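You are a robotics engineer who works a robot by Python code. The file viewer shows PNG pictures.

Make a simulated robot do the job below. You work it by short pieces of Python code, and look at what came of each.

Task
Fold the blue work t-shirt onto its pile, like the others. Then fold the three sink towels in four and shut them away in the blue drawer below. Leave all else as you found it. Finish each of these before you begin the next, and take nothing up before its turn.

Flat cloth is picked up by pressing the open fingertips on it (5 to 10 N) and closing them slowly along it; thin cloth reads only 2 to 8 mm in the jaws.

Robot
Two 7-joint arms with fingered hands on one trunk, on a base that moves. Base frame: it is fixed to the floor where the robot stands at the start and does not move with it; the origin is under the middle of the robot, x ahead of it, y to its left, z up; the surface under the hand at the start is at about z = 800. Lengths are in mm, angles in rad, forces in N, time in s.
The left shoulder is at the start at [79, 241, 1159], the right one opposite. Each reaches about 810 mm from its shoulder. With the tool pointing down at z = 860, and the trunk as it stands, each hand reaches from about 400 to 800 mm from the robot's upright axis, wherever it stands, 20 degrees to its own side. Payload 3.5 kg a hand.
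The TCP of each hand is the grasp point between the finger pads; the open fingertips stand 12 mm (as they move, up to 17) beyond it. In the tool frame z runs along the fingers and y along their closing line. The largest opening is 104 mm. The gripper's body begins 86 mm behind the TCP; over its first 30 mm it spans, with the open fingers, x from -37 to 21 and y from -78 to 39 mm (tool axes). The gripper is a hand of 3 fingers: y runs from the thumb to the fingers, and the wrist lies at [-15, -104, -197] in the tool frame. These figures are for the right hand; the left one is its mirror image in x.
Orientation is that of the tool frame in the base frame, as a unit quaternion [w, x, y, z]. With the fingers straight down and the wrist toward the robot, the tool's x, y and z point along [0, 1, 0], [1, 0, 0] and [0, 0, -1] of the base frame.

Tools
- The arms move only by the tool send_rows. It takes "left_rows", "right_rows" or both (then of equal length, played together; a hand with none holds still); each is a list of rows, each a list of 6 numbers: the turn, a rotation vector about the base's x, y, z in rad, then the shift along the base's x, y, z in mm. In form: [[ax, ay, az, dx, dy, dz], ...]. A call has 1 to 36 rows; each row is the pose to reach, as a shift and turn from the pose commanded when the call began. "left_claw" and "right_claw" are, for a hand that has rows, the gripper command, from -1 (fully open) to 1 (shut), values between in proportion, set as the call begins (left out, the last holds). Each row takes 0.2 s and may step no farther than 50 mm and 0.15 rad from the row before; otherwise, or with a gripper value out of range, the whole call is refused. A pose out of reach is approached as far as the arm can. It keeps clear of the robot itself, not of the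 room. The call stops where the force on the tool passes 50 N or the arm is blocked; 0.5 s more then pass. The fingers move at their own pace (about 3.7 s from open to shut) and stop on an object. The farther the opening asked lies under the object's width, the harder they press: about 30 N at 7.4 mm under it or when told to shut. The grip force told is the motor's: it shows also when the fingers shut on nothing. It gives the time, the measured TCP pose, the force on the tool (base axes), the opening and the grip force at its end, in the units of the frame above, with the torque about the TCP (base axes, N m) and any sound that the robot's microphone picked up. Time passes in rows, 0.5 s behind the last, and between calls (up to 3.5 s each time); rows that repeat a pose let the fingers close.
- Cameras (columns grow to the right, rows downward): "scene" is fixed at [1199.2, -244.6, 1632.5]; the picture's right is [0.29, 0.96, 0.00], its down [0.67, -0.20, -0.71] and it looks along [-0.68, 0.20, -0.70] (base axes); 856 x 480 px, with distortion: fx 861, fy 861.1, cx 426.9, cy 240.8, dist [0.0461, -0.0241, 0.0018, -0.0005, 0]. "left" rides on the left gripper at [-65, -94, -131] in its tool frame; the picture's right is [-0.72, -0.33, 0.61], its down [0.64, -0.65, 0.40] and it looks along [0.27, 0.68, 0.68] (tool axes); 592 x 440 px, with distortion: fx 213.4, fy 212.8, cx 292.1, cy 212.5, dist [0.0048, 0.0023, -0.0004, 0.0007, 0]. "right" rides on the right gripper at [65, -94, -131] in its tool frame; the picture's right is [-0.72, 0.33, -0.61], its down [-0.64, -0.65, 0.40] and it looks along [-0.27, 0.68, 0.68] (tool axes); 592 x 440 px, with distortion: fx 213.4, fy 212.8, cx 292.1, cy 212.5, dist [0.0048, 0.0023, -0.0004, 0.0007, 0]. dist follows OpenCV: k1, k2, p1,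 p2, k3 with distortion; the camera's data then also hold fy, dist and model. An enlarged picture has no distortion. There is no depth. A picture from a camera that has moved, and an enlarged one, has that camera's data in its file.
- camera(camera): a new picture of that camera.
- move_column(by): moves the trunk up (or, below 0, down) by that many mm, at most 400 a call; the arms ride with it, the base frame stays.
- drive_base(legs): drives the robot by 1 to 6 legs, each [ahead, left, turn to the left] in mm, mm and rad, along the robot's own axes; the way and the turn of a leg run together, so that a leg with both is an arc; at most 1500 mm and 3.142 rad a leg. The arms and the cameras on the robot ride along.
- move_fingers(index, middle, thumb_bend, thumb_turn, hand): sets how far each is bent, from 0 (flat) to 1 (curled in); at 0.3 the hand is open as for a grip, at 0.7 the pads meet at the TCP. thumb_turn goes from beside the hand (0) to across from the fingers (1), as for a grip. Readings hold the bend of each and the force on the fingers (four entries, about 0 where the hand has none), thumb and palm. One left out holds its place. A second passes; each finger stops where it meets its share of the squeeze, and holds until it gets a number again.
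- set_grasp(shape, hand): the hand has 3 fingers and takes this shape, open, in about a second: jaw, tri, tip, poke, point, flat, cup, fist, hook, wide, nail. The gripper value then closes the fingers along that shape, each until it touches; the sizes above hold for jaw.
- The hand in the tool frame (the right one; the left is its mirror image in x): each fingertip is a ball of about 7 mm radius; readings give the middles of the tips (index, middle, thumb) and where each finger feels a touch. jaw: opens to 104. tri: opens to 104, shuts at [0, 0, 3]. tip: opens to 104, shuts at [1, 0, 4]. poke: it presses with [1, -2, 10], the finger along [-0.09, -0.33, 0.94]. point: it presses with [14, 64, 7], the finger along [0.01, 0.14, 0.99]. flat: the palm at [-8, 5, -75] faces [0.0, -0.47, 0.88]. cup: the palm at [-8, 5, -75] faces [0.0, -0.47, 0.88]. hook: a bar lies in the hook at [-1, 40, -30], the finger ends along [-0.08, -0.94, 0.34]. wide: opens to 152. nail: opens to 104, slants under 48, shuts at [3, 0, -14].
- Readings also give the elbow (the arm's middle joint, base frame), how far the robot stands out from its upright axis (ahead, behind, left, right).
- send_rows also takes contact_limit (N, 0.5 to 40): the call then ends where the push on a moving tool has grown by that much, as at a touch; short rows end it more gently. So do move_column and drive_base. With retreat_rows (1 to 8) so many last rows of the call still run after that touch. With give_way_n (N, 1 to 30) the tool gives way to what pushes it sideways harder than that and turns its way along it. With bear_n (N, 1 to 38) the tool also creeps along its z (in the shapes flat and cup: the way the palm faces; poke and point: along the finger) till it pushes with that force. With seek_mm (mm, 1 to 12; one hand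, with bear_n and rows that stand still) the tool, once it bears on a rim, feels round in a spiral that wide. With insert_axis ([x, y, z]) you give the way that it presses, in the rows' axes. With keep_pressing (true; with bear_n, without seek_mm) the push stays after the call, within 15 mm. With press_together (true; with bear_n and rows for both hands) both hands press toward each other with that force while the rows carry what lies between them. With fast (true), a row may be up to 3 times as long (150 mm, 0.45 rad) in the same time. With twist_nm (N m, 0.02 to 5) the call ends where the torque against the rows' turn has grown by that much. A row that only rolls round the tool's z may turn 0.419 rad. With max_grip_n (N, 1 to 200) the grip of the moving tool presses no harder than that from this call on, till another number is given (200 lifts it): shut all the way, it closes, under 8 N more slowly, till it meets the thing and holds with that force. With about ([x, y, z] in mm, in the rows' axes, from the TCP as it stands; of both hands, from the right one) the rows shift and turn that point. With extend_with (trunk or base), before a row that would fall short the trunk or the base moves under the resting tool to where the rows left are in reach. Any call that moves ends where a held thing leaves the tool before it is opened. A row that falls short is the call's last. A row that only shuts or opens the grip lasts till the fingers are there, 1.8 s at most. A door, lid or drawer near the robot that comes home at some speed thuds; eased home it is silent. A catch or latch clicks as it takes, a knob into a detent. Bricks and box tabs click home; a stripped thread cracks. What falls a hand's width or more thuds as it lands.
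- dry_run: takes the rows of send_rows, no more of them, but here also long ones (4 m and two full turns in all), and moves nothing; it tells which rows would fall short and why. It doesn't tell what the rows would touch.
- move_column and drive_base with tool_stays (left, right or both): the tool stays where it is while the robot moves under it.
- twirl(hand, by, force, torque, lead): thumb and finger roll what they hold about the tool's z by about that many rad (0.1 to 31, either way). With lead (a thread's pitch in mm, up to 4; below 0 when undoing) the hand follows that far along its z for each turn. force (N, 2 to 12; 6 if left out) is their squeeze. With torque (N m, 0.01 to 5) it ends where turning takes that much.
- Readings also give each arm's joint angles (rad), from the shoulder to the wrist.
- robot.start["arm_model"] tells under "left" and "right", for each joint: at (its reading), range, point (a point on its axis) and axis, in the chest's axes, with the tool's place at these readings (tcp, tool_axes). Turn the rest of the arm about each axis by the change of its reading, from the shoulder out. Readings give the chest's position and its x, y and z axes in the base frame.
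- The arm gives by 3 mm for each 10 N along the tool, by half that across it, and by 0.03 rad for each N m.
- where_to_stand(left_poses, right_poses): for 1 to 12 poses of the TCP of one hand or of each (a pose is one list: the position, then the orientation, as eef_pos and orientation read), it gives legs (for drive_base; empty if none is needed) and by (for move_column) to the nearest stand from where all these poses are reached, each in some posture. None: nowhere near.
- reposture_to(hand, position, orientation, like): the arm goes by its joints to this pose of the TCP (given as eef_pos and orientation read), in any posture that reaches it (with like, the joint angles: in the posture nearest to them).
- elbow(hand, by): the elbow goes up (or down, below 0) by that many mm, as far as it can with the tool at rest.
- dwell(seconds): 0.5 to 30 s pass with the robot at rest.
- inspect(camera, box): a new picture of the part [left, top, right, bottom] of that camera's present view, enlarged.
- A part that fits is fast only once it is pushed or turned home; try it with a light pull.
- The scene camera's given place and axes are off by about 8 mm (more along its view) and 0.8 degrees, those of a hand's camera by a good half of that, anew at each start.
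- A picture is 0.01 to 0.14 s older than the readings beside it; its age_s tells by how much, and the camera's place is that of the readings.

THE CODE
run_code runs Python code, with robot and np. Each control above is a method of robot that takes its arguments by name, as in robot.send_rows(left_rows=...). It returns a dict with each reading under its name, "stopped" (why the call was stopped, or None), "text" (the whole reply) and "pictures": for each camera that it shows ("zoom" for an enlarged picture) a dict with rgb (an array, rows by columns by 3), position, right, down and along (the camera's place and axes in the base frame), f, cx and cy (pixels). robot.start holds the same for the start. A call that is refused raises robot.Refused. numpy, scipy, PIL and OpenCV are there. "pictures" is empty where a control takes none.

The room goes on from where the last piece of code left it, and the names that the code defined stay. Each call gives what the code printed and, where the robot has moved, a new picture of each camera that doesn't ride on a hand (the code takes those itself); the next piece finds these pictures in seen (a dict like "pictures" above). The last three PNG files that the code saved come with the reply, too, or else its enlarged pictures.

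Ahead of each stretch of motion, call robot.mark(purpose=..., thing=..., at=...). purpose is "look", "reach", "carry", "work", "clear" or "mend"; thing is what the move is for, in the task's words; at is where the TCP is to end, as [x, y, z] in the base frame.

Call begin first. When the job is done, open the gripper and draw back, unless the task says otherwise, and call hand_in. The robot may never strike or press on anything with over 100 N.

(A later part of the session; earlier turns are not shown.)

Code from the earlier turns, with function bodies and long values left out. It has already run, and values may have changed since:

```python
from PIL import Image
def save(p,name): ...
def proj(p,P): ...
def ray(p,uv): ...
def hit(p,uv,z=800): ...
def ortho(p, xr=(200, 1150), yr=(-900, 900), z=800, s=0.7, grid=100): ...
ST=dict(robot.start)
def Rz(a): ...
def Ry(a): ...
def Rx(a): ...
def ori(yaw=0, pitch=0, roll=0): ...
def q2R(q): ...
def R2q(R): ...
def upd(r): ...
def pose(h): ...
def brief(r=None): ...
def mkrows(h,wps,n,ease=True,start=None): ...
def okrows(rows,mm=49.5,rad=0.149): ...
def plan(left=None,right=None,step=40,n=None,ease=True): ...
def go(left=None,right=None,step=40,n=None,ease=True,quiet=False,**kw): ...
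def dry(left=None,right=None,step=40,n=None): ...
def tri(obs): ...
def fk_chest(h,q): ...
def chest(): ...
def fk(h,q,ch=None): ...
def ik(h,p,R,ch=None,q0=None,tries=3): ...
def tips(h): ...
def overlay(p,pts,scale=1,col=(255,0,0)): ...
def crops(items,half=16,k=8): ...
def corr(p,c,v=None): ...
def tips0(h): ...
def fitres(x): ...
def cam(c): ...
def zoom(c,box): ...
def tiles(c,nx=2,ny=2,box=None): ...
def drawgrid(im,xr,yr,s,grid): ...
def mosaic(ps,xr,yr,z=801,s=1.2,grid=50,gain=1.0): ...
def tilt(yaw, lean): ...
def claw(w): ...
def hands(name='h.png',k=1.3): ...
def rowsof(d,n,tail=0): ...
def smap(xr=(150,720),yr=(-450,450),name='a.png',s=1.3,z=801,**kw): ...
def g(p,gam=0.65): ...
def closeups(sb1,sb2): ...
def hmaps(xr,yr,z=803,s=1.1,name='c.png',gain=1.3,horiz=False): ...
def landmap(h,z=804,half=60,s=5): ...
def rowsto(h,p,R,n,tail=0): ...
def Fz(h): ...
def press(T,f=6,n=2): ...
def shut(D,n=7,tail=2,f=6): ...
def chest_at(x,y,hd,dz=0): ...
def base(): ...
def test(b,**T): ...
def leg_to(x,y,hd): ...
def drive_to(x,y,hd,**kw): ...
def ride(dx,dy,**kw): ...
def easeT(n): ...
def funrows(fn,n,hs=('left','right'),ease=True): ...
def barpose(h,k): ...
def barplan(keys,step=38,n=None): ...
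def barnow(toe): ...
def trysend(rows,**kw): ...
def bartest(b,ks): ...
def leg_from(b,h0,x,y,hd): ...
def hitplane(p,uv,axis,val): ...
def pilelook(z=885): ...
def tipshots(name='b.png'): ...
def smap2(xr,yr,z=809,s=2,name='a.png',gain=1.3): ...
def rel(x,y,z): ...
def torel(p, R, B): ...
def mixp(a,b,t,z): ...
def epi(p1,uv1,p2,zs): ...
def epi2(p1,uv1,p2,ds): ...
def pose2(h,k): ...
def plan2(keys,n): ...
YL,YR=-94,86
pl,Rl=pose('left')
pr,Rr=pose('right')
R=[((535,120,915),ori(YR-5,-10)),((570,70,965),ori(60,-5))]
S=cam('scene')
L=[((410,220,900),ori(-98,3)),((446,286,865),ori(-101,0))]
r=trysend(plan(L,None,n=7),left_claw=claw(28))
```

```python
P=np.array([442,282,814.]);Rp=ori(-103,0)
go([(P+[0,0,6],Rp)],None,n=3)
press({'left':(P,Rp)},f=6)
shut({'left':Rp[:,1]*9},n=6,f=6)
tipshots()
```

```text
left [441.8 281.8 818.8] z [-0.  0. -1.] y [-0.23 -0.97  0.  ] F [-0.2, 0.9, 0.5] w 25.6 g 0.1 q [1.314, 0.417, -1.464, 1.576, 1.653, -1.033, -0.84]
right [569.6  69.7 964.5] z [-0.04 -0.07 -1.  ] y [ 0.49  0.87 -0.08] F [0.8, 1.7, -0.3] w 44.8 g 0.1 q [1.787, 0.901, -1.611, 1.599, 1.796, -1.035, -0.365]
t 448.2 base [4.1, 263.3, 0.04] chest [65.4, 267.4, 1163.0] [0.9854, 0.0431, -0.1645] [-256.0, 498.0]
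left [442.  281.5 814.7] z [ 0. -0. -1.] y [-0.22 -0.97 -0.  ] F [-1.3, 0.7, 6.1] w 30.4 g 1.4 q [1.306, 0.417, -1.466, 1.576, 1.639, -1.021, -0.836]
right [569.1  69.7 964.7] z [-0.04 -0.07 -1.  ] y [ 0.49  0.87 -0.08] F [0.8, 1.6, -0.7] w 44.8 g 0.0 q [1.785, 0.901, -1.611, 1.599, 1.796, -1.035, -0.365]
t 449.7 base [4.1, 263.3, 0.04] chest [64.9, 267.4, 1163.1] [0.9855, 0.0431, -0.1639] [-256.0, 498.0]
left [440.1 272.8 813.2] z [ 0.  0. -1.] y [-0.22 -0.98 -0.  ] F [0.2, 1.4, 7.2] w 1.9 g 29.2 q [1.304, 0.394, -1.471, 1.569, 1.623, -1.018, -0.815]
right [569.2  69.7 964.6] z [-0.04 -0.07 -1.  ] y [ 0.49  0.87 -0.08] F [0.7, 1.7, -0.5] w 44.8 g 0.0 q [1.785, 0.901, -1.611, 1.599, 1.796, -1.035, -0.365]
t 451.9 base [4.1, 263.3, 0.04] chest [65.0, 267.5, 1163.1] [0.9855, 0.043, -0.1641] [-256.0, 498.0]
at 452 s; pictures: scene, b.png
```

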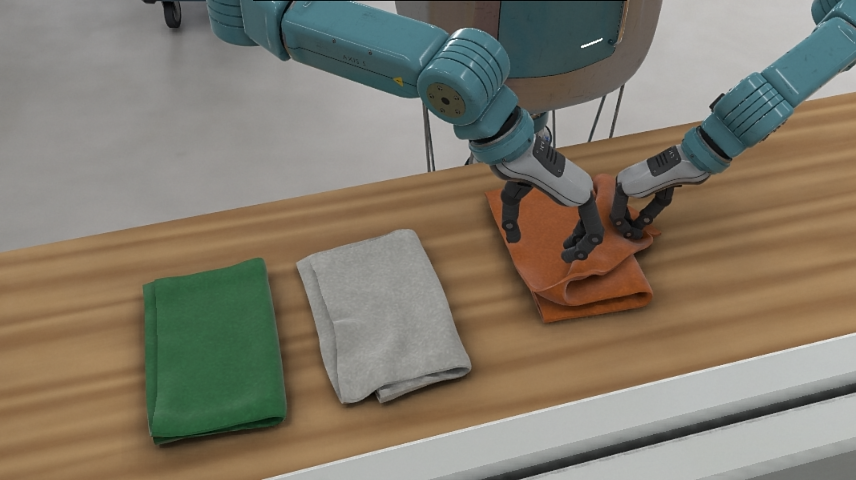

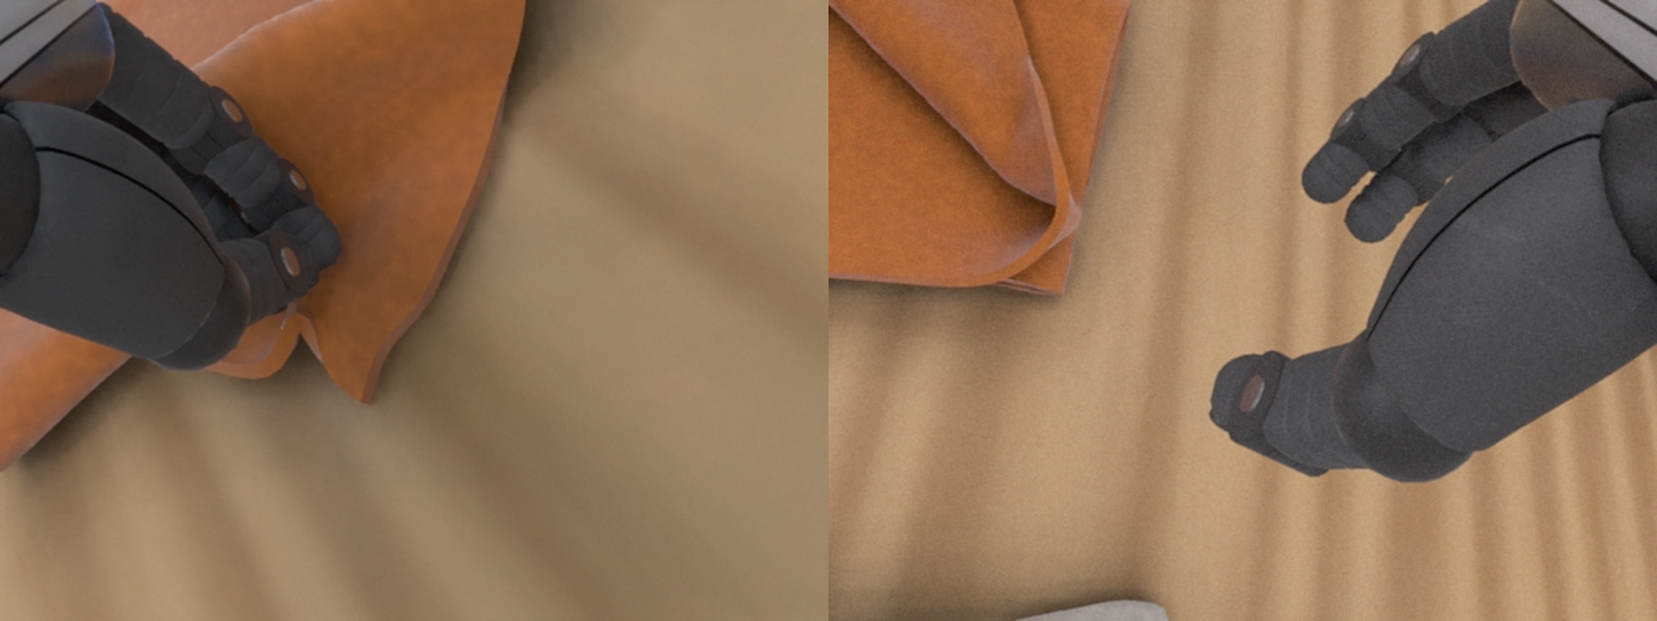

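```python
print(tips('left'),ST['left_bend'],ST['left_finger forces'])
robot.mark(purpose='work',thing='orange sink towel',at=[340,137,840])
pl,Rl=pose('left')
L=[(pl+[-2,-3,25],ori(-104,-3)),((420,245,885),ori(-108,-10))]
r=trysend(plan(L,None,n=5))
tipshots();hands();print(tips('left'))
```

```text
[[432.9235 268.6967 809.6671]
 [450.3758 267.9142 812.9066]
 [442.1237 269.9756 815.1943]] [0.71, 0.72, 0.71, 1.0] [0.1, 0.1, 0.1, 0.1, 0.0, 0.0]
STOPPED: stopped in row 3 (left hand): the held thing left the tool; the commanded pose is now the measured one
left [432.  262.1 856.9] z [ 0.04  0.1  -0.99] y [-0.27 -0.96 -0.1 ] F [-0.9, 0.6, -0.4] w 0.0 g 30.6 q [1.417, 0.337, -1.475, 1.635, 1.597, -1.134, -0.682]
right [569.4  69.4 964.8] z [-0.04 -0.07 -1.  ] y [ 0.49  0.87 -0.08] F [0.7, 1.7, -0.2] w 44.8 g 0.1 q [1.787, 0.901, -1.611, 1.599, 1.796, -1.035, -0.365]
t 452.8 base [4.1, 263.3, 0.04] chest [65.2, 267.1, 1163.1] [0.9855, 0.0431, -0.1643] [-257.0, 497.0]
[[423.8017 259.0644 852.1933]
 [441.229  257.9514 855.7232]
 [430.9843 258.8909 857.3585]]
at 453 s; pictures: scene, b.png, h.png
```

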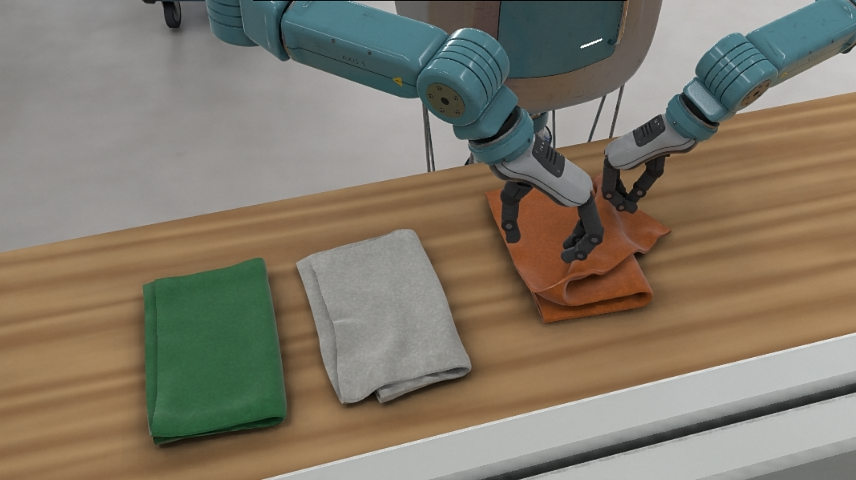

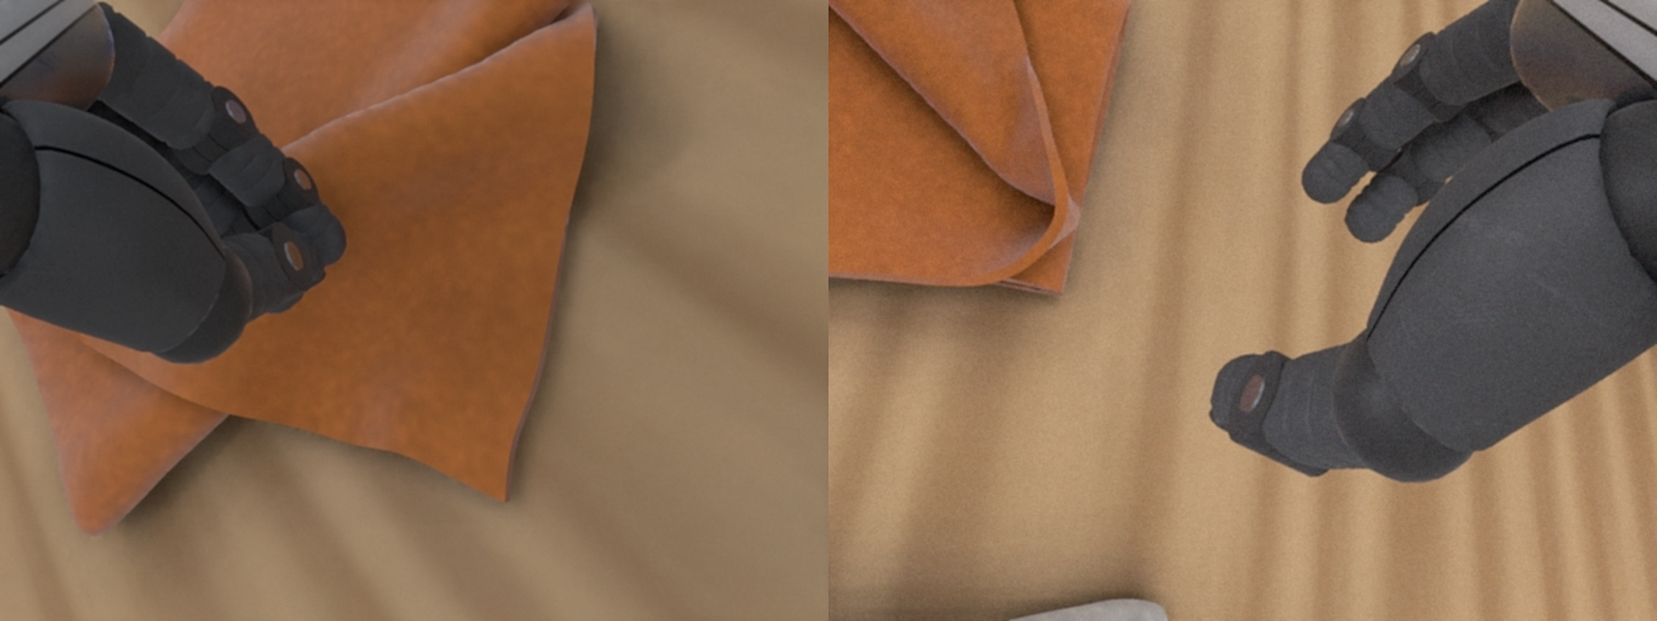

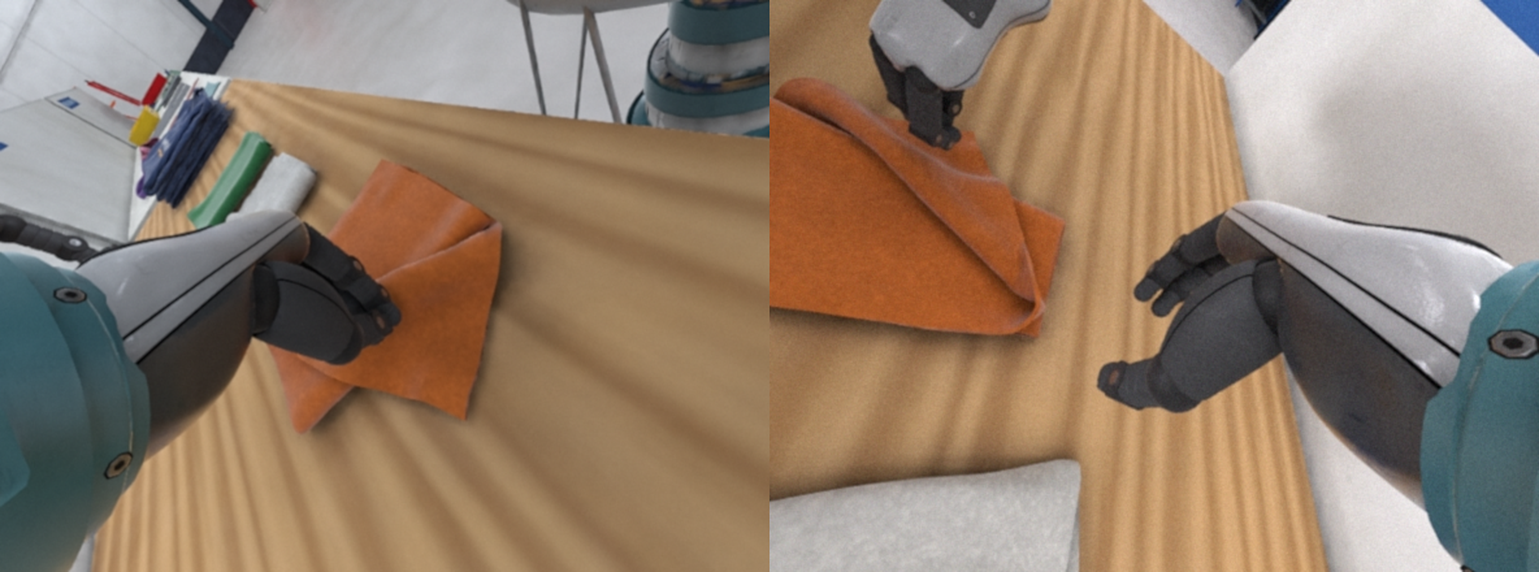

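```python
a=zoom('left',[260,150,440,345]);Z=zoom('scene',[590,165,710,275]);b=zoom('right',[80,60,220,190])
print(a['rgb'].shape,Z['rgb'].shape)
Image.fromarray(g(a,.7)).resize((1184,888),Image.LANCZOS).save('a.png');Image.fromarray(g(Z,.7)).save('b.png');Image.fromarray(g(b,.7)).save('c.png')
```

```text
(444, 592, 3) (479, 856, 3)
at 453 s; pictures: a.png, b.png, c.png
```

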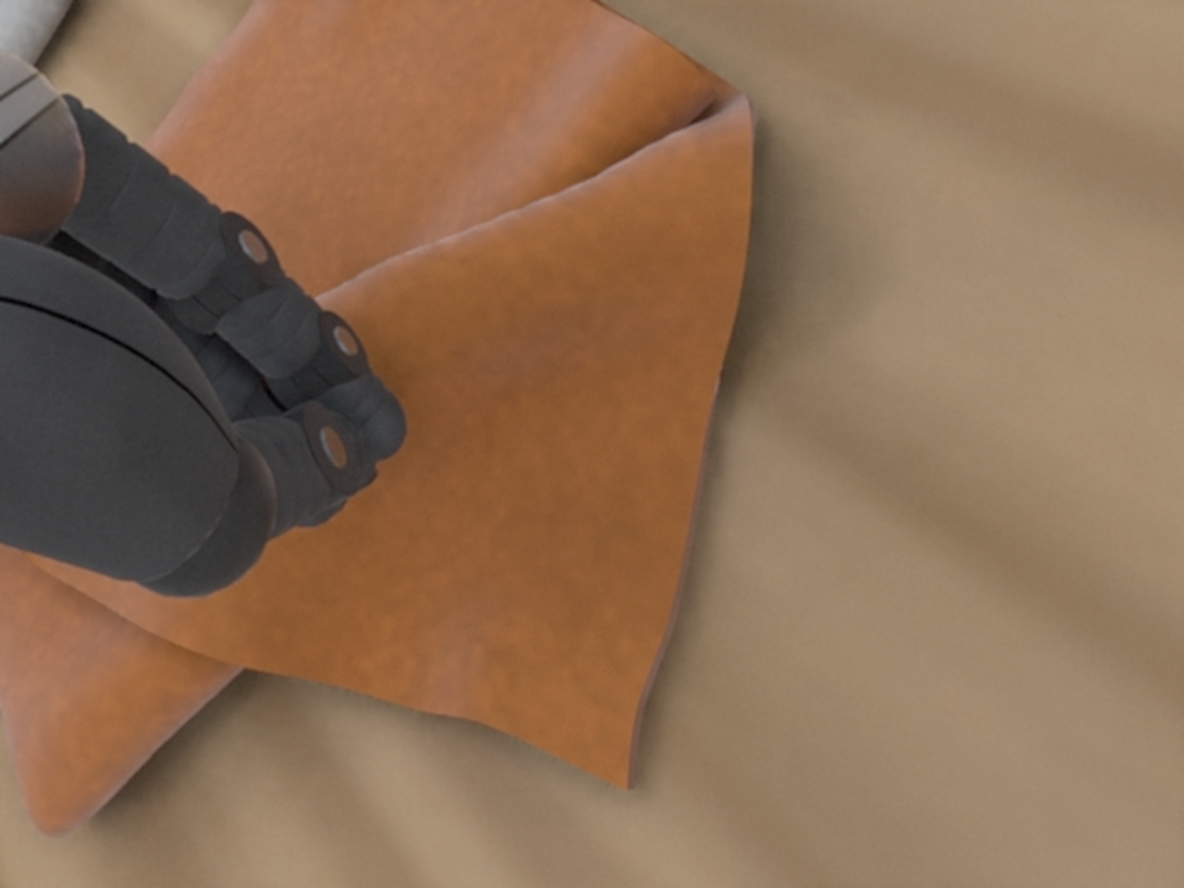

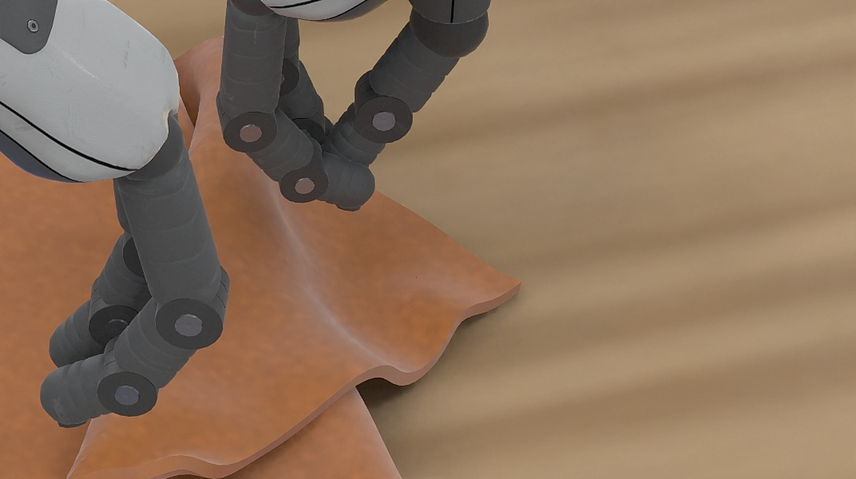

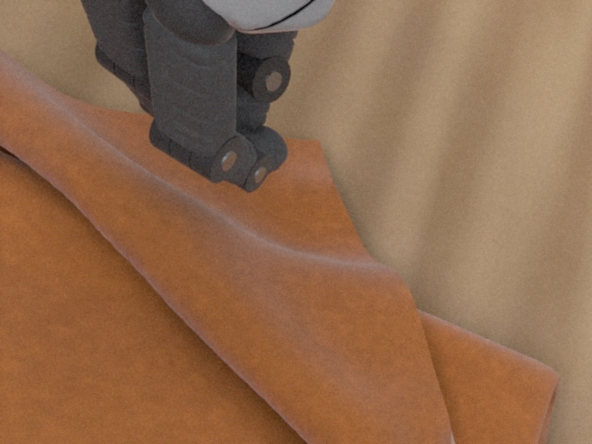

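```python
print(tri([(a,(628/2,788/2)),(Z,(520,283)),(b,(321,141))]))
for uv in [(463,311),(415,371),(380,366),(357,378)]:
    print(uv,*epi(Z,uv,a,[805,812,820,830]),sep='\n   ')
for uv in [(630,735),(668,610),(700,470),(720,370),(748,240)]:
    print(uv,[(z,np.round(hit(a,(uv[0]/2,uv[1]/2),z)[:2]),np.round(proj(Z,np.array([hit(a,(uv[0]/2,uv[1]/2),z)]))[0])) for z in (805,815)])
hmaps((360,540),(220,380),z=806,s=3.5,horiz=True)
```

```text
(array([452.4799, 320.6671, 805.4632]), [array([-0.2,  9.6]), array([-4.9, -3. ]), array([-3.6,  1.4])])
(463, 311)
   (805, array([520., 742.]), array([460., 299., 805.]))
   (812, array([469., 748.]), array([466., 294., 812.]))
   (820, array([410., 754.]), array([473., 289., 820.]))
   (830, array([335., 763.]), array([482., 282., 830.]))
(415, 371)
   (805, array([381., 713.]), array([480., 272., 805.]))
   (812, array([335., 718.]), array([486., 268., 812.]))
   (820, array([282., 724.]), array([492., 263., 820.]))
   (830, array([213., 732.]), array([501., 256., 830.]))
(380, 366)
   (805, array([370., 663.]), array([475., 263., 805.]))
   (812, array([325., 668.]), array([481., 259., 812.]))
   (820, array([273., 674.]), array([487., 254., 820.]))
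   (830, array([206., 682.]), array([496., 247., 830.]))
(357, 378)
   (805, array([339., 642.]), array([477., 254., 805.]))
   (812, array([296., 647.]), array([483., 250., 812.]))
   (820, array([245., 653.]), array([490., 245., 820.]))
   (830, array([181., 661.]), array([499., 239., 830.]))
(630, 735) [(805, array([443., 313.]), array([479., 265.])), (815, array([440., 316.]), array([488., 235.]))]
(668, 610) [(805, array([420., 305.]), array([422., 225.])), (815, array([419., 308.]), array([434., 197.]))]
(700, 470) [(805, array([396., 294.]), array([355., 182.])), (815, array([395., 297.]), array([369., 156.]))]
(720, 370) [(805, array([377., 285.]), array([305., 151.])), (815, array([378., 289.]), array([321., 127.]))]
(748, 240) [(805, array([352., 273.]), array([238., 109.])), (815, array([354., 277.]), array([258.,  87.]))]
at 453 s; pictures: c.png
```

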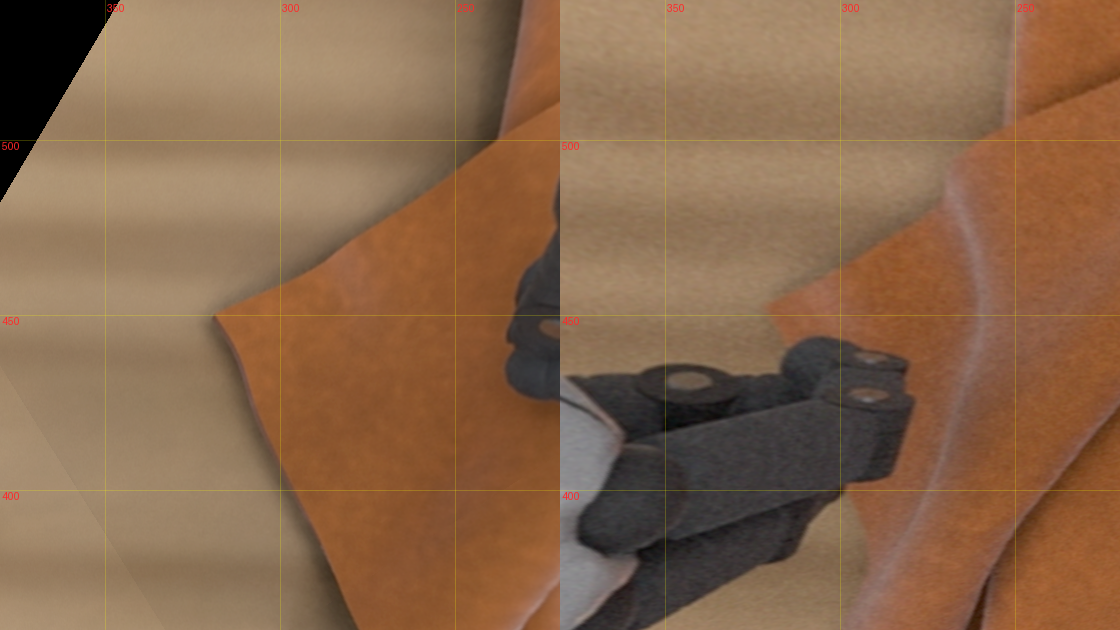

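```python
Pc=np.array([451,320,0.])+31.5*np.array([-.9,-.42,0])+13.5*np.array([.42,-.9,0])+[0,0,814];print(Pc)
test((4.1,263.3,2.5),right=[(Pc,ori(25,0)),((380,220,900),ori(55,10)),((330,150,840),ori(84,20)),((335,170,850),ori(84,-18)),((330,80,845),ori(84,-18))])
robot.mark(purpose='mend',thing='orange sink towel',at=list(Pc))
L=[((430,330,900),ori(-90,-3)),((450,480,950),ori(-50,-8))]
R=[((520,170,935),ori(45,-3)),((450,275,880),ori(28,0)),(Pc+[0,0,35],ori(25,0))]
r=trysend(plan(L,R,n=11),left_claw=claw(36),right_claw=claw(34))
print(tips('right'))
Image.fromarray(np.array(landmap('right',805))).save('a.png');hands()
```

```text
[428.32 294.62 814.  ]
(4.1, 263.3, 2.5)
   r 0 [ 1.61  0.28 -1.98  2.02  0.57 -1.22  1.67]
   r 0 [ 1.65  0.86 -1.86  2.47  0.56 -0.86  1.05]
   r 0 [ 1.22  1.25 -1.7   2.29  1.77 -0.34 -0.87]
   r 0 [ 1.57  0.74 -1.76  2.31  1.22 -1.11  0.2 ]
   r 0 [ 1.54  1.1  -1.76  2.4   1.27 -1.06 -0.1 ]
left [450.1 480.2 949.6] z [-0.09  0.11 -0.99] y [ 0.63 -0.76 -0.14] F [-1.0, 0.2, -0.3] w 35.8 g 0.0 q [1.532, 1.049, -1.323, 2.096, 1.456, -1.178, 0.12]
right [429.2 294.5 849.2] z [ 0.  0. -1.] y [0.91 0.42 0.  ] F [1.0, 1.3, 0.2] w 35.2 g 0.0 q [1.546, 0.346, -1.792, 2.093, 0.614, -1.344, 1.524]
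t 456.1 base [4.1, 263.3, 0.04] chest [65.6, 267.4, 1162.2] [0.9853, 0.0431, -0.1651] [-257.0, 497.0]
[[448.8812 309.7771 844.7   ]
 [455.1953 294.6252 845.4   ]
 [406.277  283.5577 846.5   ]]
at 456 s; pictures: scene, a.png, h.png
```

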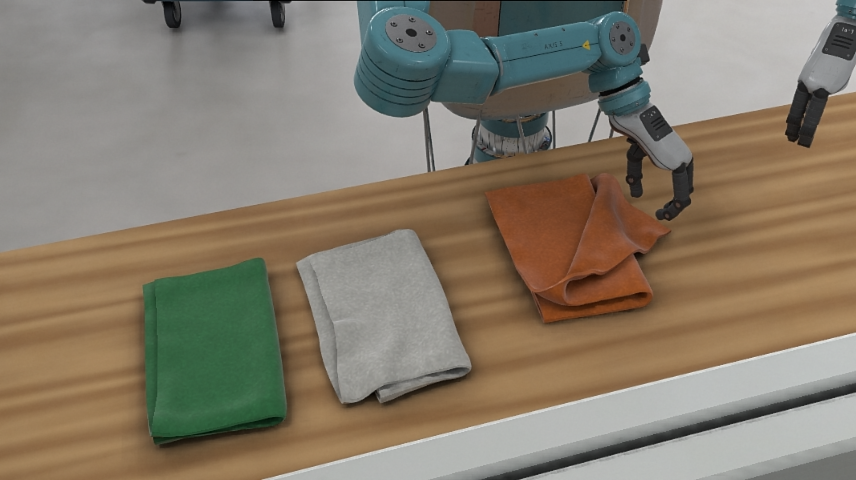

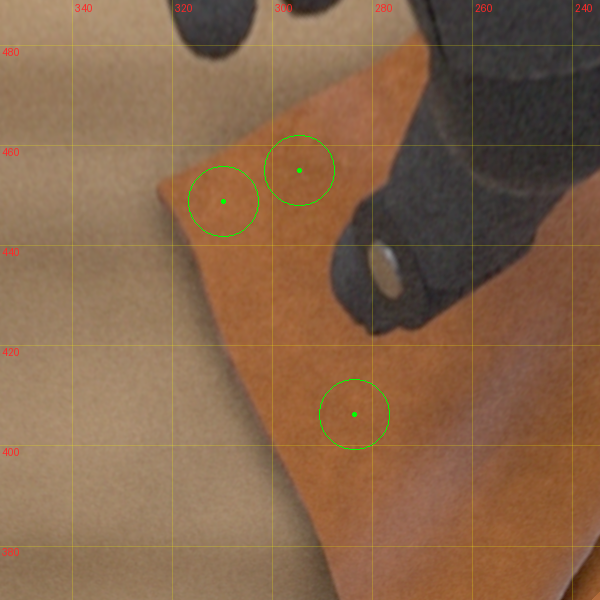

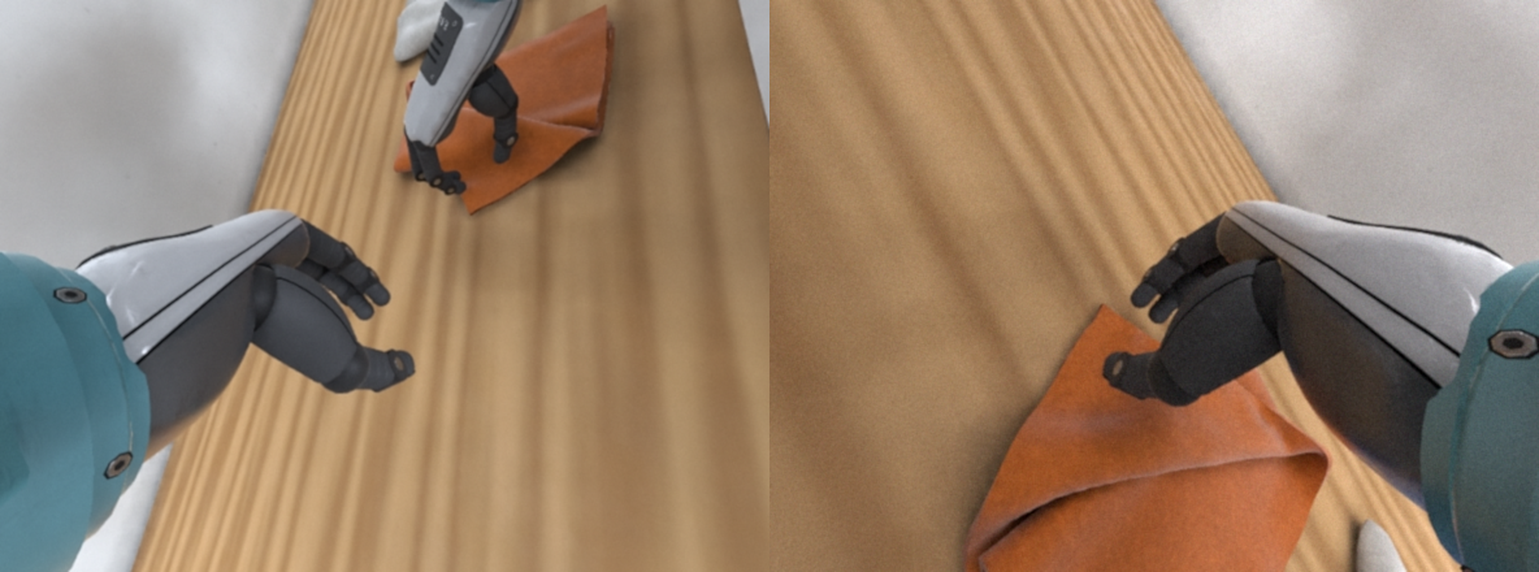

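```python
P=np.array([427,293,814.]);Rp=ori(25,0)
go(None,[(P+[0,0,5],Rp)],n=3)
press({'right':(P,Rp)},f=6.5)
shut({'right':-Rp[:,1]*13},n=7,f=6.5)
tipshots();print(tips('right'))
```

```text
left [450.1 480.1 949.7] z [-0.09  0.11 -0.99] y [ 0.63 -0.76 -0.14] F [-1.1, 0.1, -0.4] w 35.8 g 0.1 q [1.532, 1.049, -1.323, 2.096, 1.456, -1.178, 0.12]
right [427.4 293.6 818.5] z [ 0.  0. -1.] y [0.91 0.42 0.  ] F [0.3, 1.6, 0.6] w 35.2 g 0.2 q [1.478, 0.34, -1.831, 2.051, 0.531, -1.312, 1.534]
t 457.1 base [4.1, 263.3, 0.04] chest [65.6, 267.4, 1162.2] [0.9853, 0.0431, -0.1651] [-257.0, 497.0]
left [449.8 480.1 949.7] z [-0.09  0.11 -0.99] y [ 0.63 -0.76 -0.14] F [-0.4, 0.3, 0.0] w 35.8 g 0.0 q [1.532, 1.049, -1.323, 2.096, 1.456, -1.176, 0.12]
right [426.9 292.9 814.4] z [ 0.  0. -1.] y [0.91 0.42 0.  ] F [0.6, 1.7, 6.4] w 32.6 g 0.1 q [1.466, 0.344, -1.834, 2.047, 0.517, -1.307, 1.532]
t 458.7 base [4.1, 263.3, 0.04] chest [65.3, 267.4, 1162.2] [0.9854, 0.0431, -0.1648] [-257.0, 497.0]
left [449.7 480.1 949.8] z [-0.09  0.11 -0.99] y [ 0.63 -0.76 -0.14] F [-0.5, 0.4, -0.6] w 35.8 g 0.0 q [1.532, 1.049, -1.323, 2.096, 1.456, -1.178, 0.12]
right [414.5 287.6 814.7] z [ 0.  0. -1.] y [0.91 0.43 0.  ] F [-0.3, 1.5, 6.1] w 0.0 g 30.4 q [1.456, 0.358, -1.84, 2.096, 0.496, -1.339, 1.553]
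t 460.8 base [4.1, 263.3, 0.04] chest [65.1, 267.3, 1162.3] [0.9854, 0.0431, -0.1647] [-257.0, 497.0]
[[413.8058 293.7972 810.7097]
 [419.9038 276.1111 811.1864]
 [404.5855 282.6159 810.4809]]
at 461 s; pictures: scene, b.png
```

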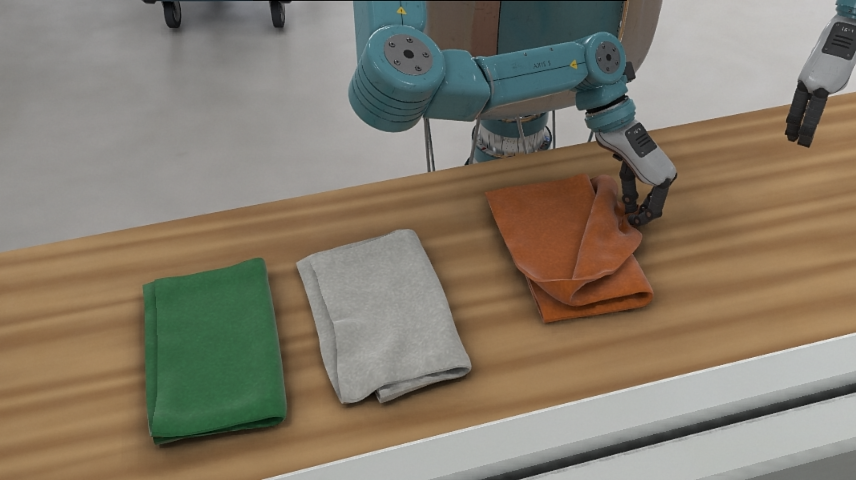

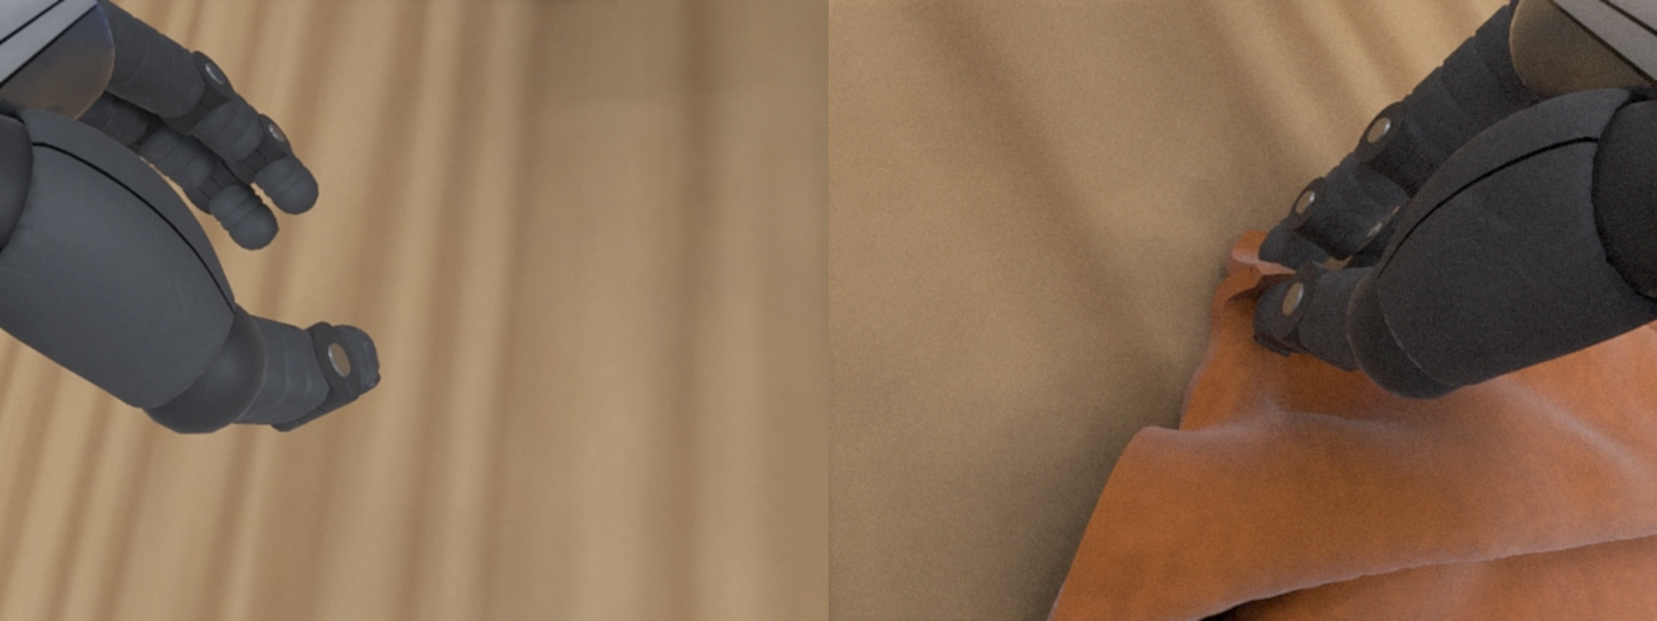

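```python
robot.mark(purpose='work',thing='orange sink towel',at=[333,150,840])
pr,Rr=pose('right')
R=[(pr+[-2,-3,28],ori(28,0)),((395,245,890),ori(45,2)),((368,200,898),ori(62,7)),((343,163,870),ori(78,14)),((333,150,841),ori(84,18))]
L=[((440,400,990),ori(-55,-5))]
r=trysend(plan(None,R,n=12))
tipshots();hands();smap2((260,660),(30,470),z=820)
```

```text
left [450.2 480.3 949.9] z [-0.09  0.11 -0.99] y [ 0.63 -0.76 -0.14] F [-0.8, 0.6, -0.7] w 35.8 g 0.1 q [1.529, 1.049, -1.325, 2.094, 1.454, -1.175, 0.119]
right [333.2 149.4 838.3] z [ 0.03  0.31 -0.95] y [0.1  0.95 0.31] F [0.0, 1.2, 0.3] w 0.0 g 30.3 q [0.534, 1.173, -0.908, 2.295, 1.548, -0.637, -0.738]
t 464.8 base [4.1, 263.3, 0.04] chest [65.2, 267.3, 1163.4] [0.9855, 0.0431, -0.164] [-257.0, 497.0]
at 465 s; pictures: scene, b.png, h.png, a.png
```

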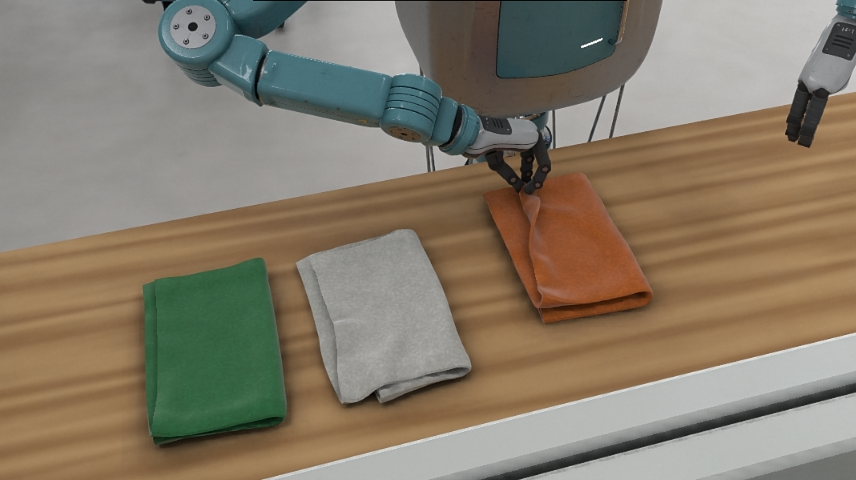

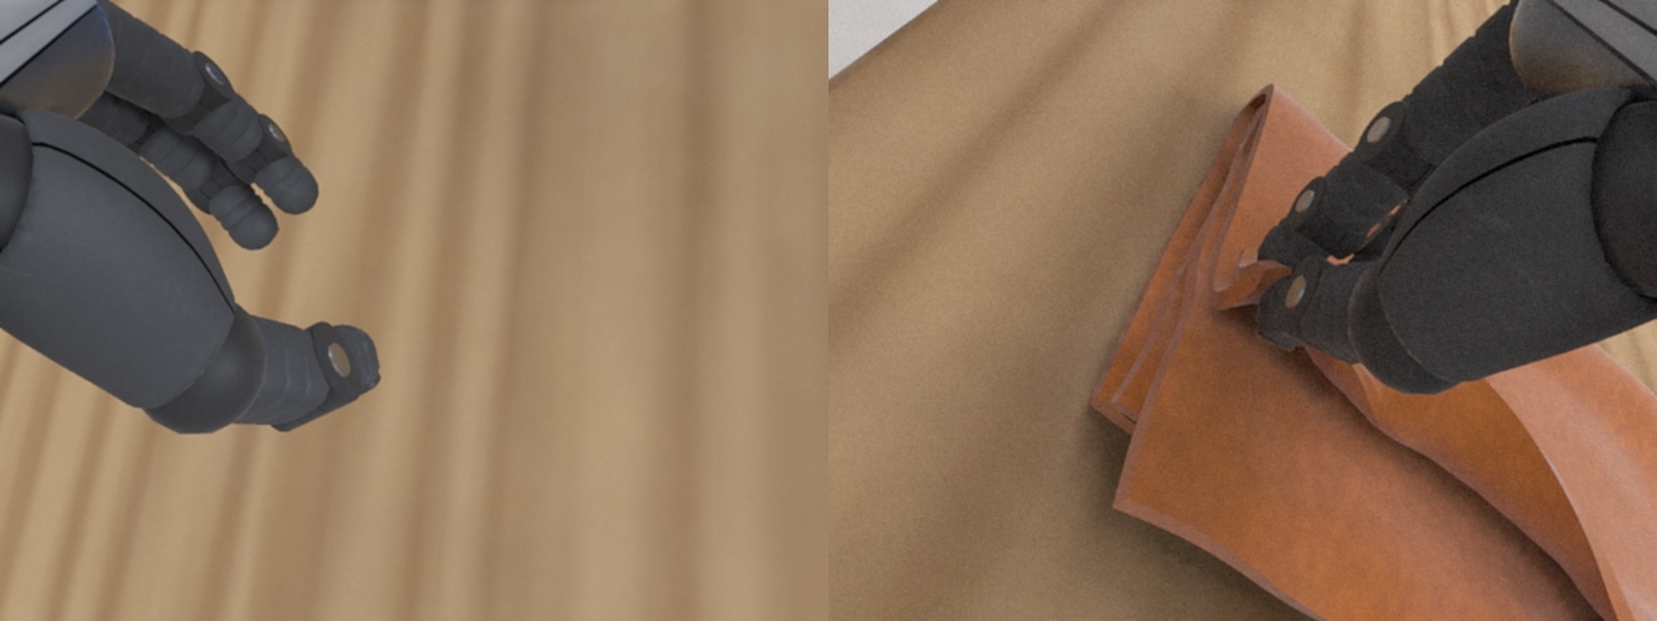

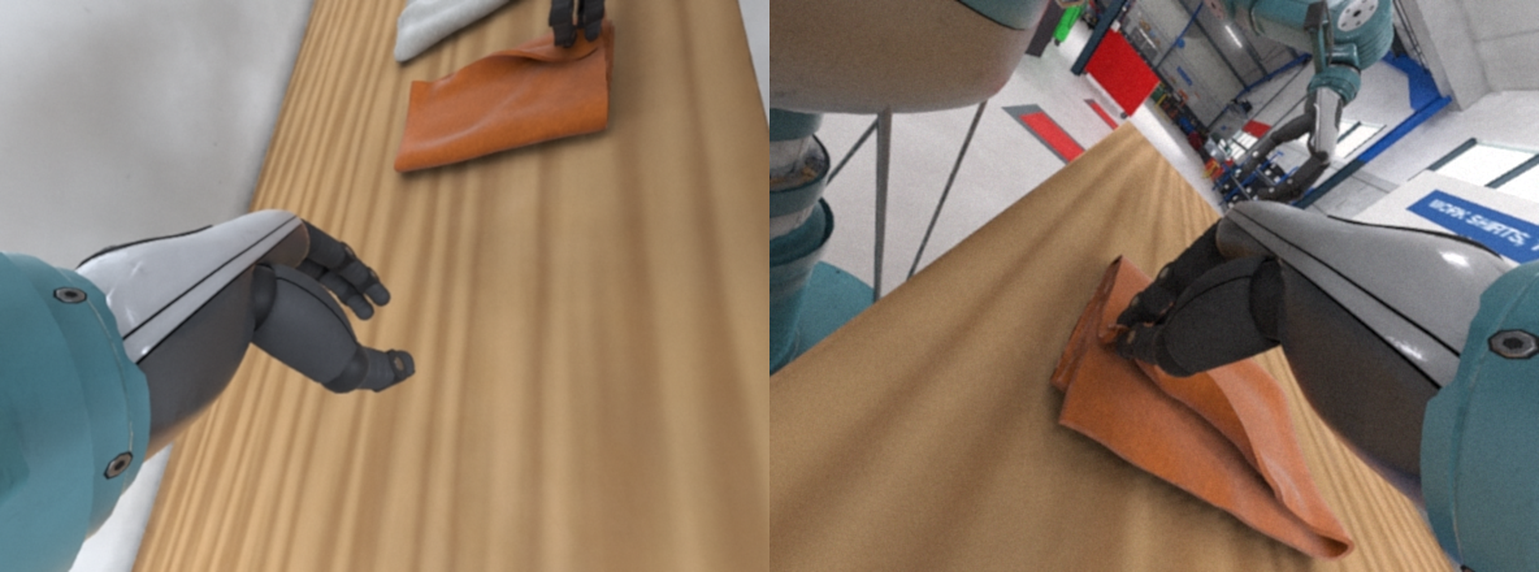

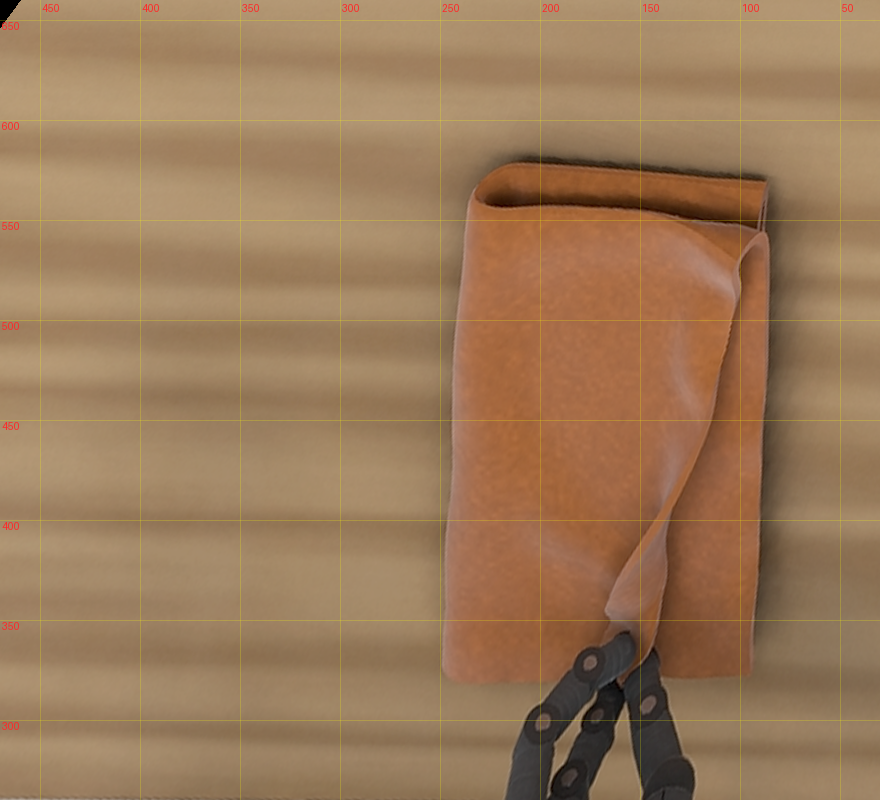

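```python
robot.mark(purpose='clear',thing='orange sink towel',at=[345,160,878])
r=upd(robot.send_rows(right_rows=rowsof([0,-4,2],2,2),right_claw=claw(33)))
pr,Rr=pose('right')
R=[(pr+[0,-9,7],ori(84,15)),(pr+[4,-6,36],ori(82,2)),((348,155,880),ori(82,-14))]
r=trysend(plan(None,R,n=7),right_claw=claw(46))
print(tips('right'));hands();smap2((260,660),(30,470),z=820)
```

```text
left [450.2 480.1 950. ] z [-0.09  0.11 -0.99] y [ 0.63 -0.76 -0.14] F [-0.7, 0.6, -0.7] w 35.8 g 0.1 q [1.529, 1.049, -1.325, 2.094, 1.454, -1.175, 0.119]
right [347.7 154.8 880.4] z [-0.03 -0.24 -0.97] y [ 0.14  0.96 -0.24] F [0.2, 0.8, 0.5] w 45.8 g 0.1 q [1.009, 0.785, -1.028, 2.353, 1.206, -1.494, -0.019]
t 468.0 base [4.1, 263.3, 0.04] chest [65.1, 267.3, 1163.4] [0.9855, 0.0431, -0.164] [-257.0, 497.0]
[[345.5319 183.6448 869.7245]
 [362.478  180.6466 869.0328]
 [343.65   124.1674 885.0415]]
at 468 s; pictures: scene, h.png, a.png
```

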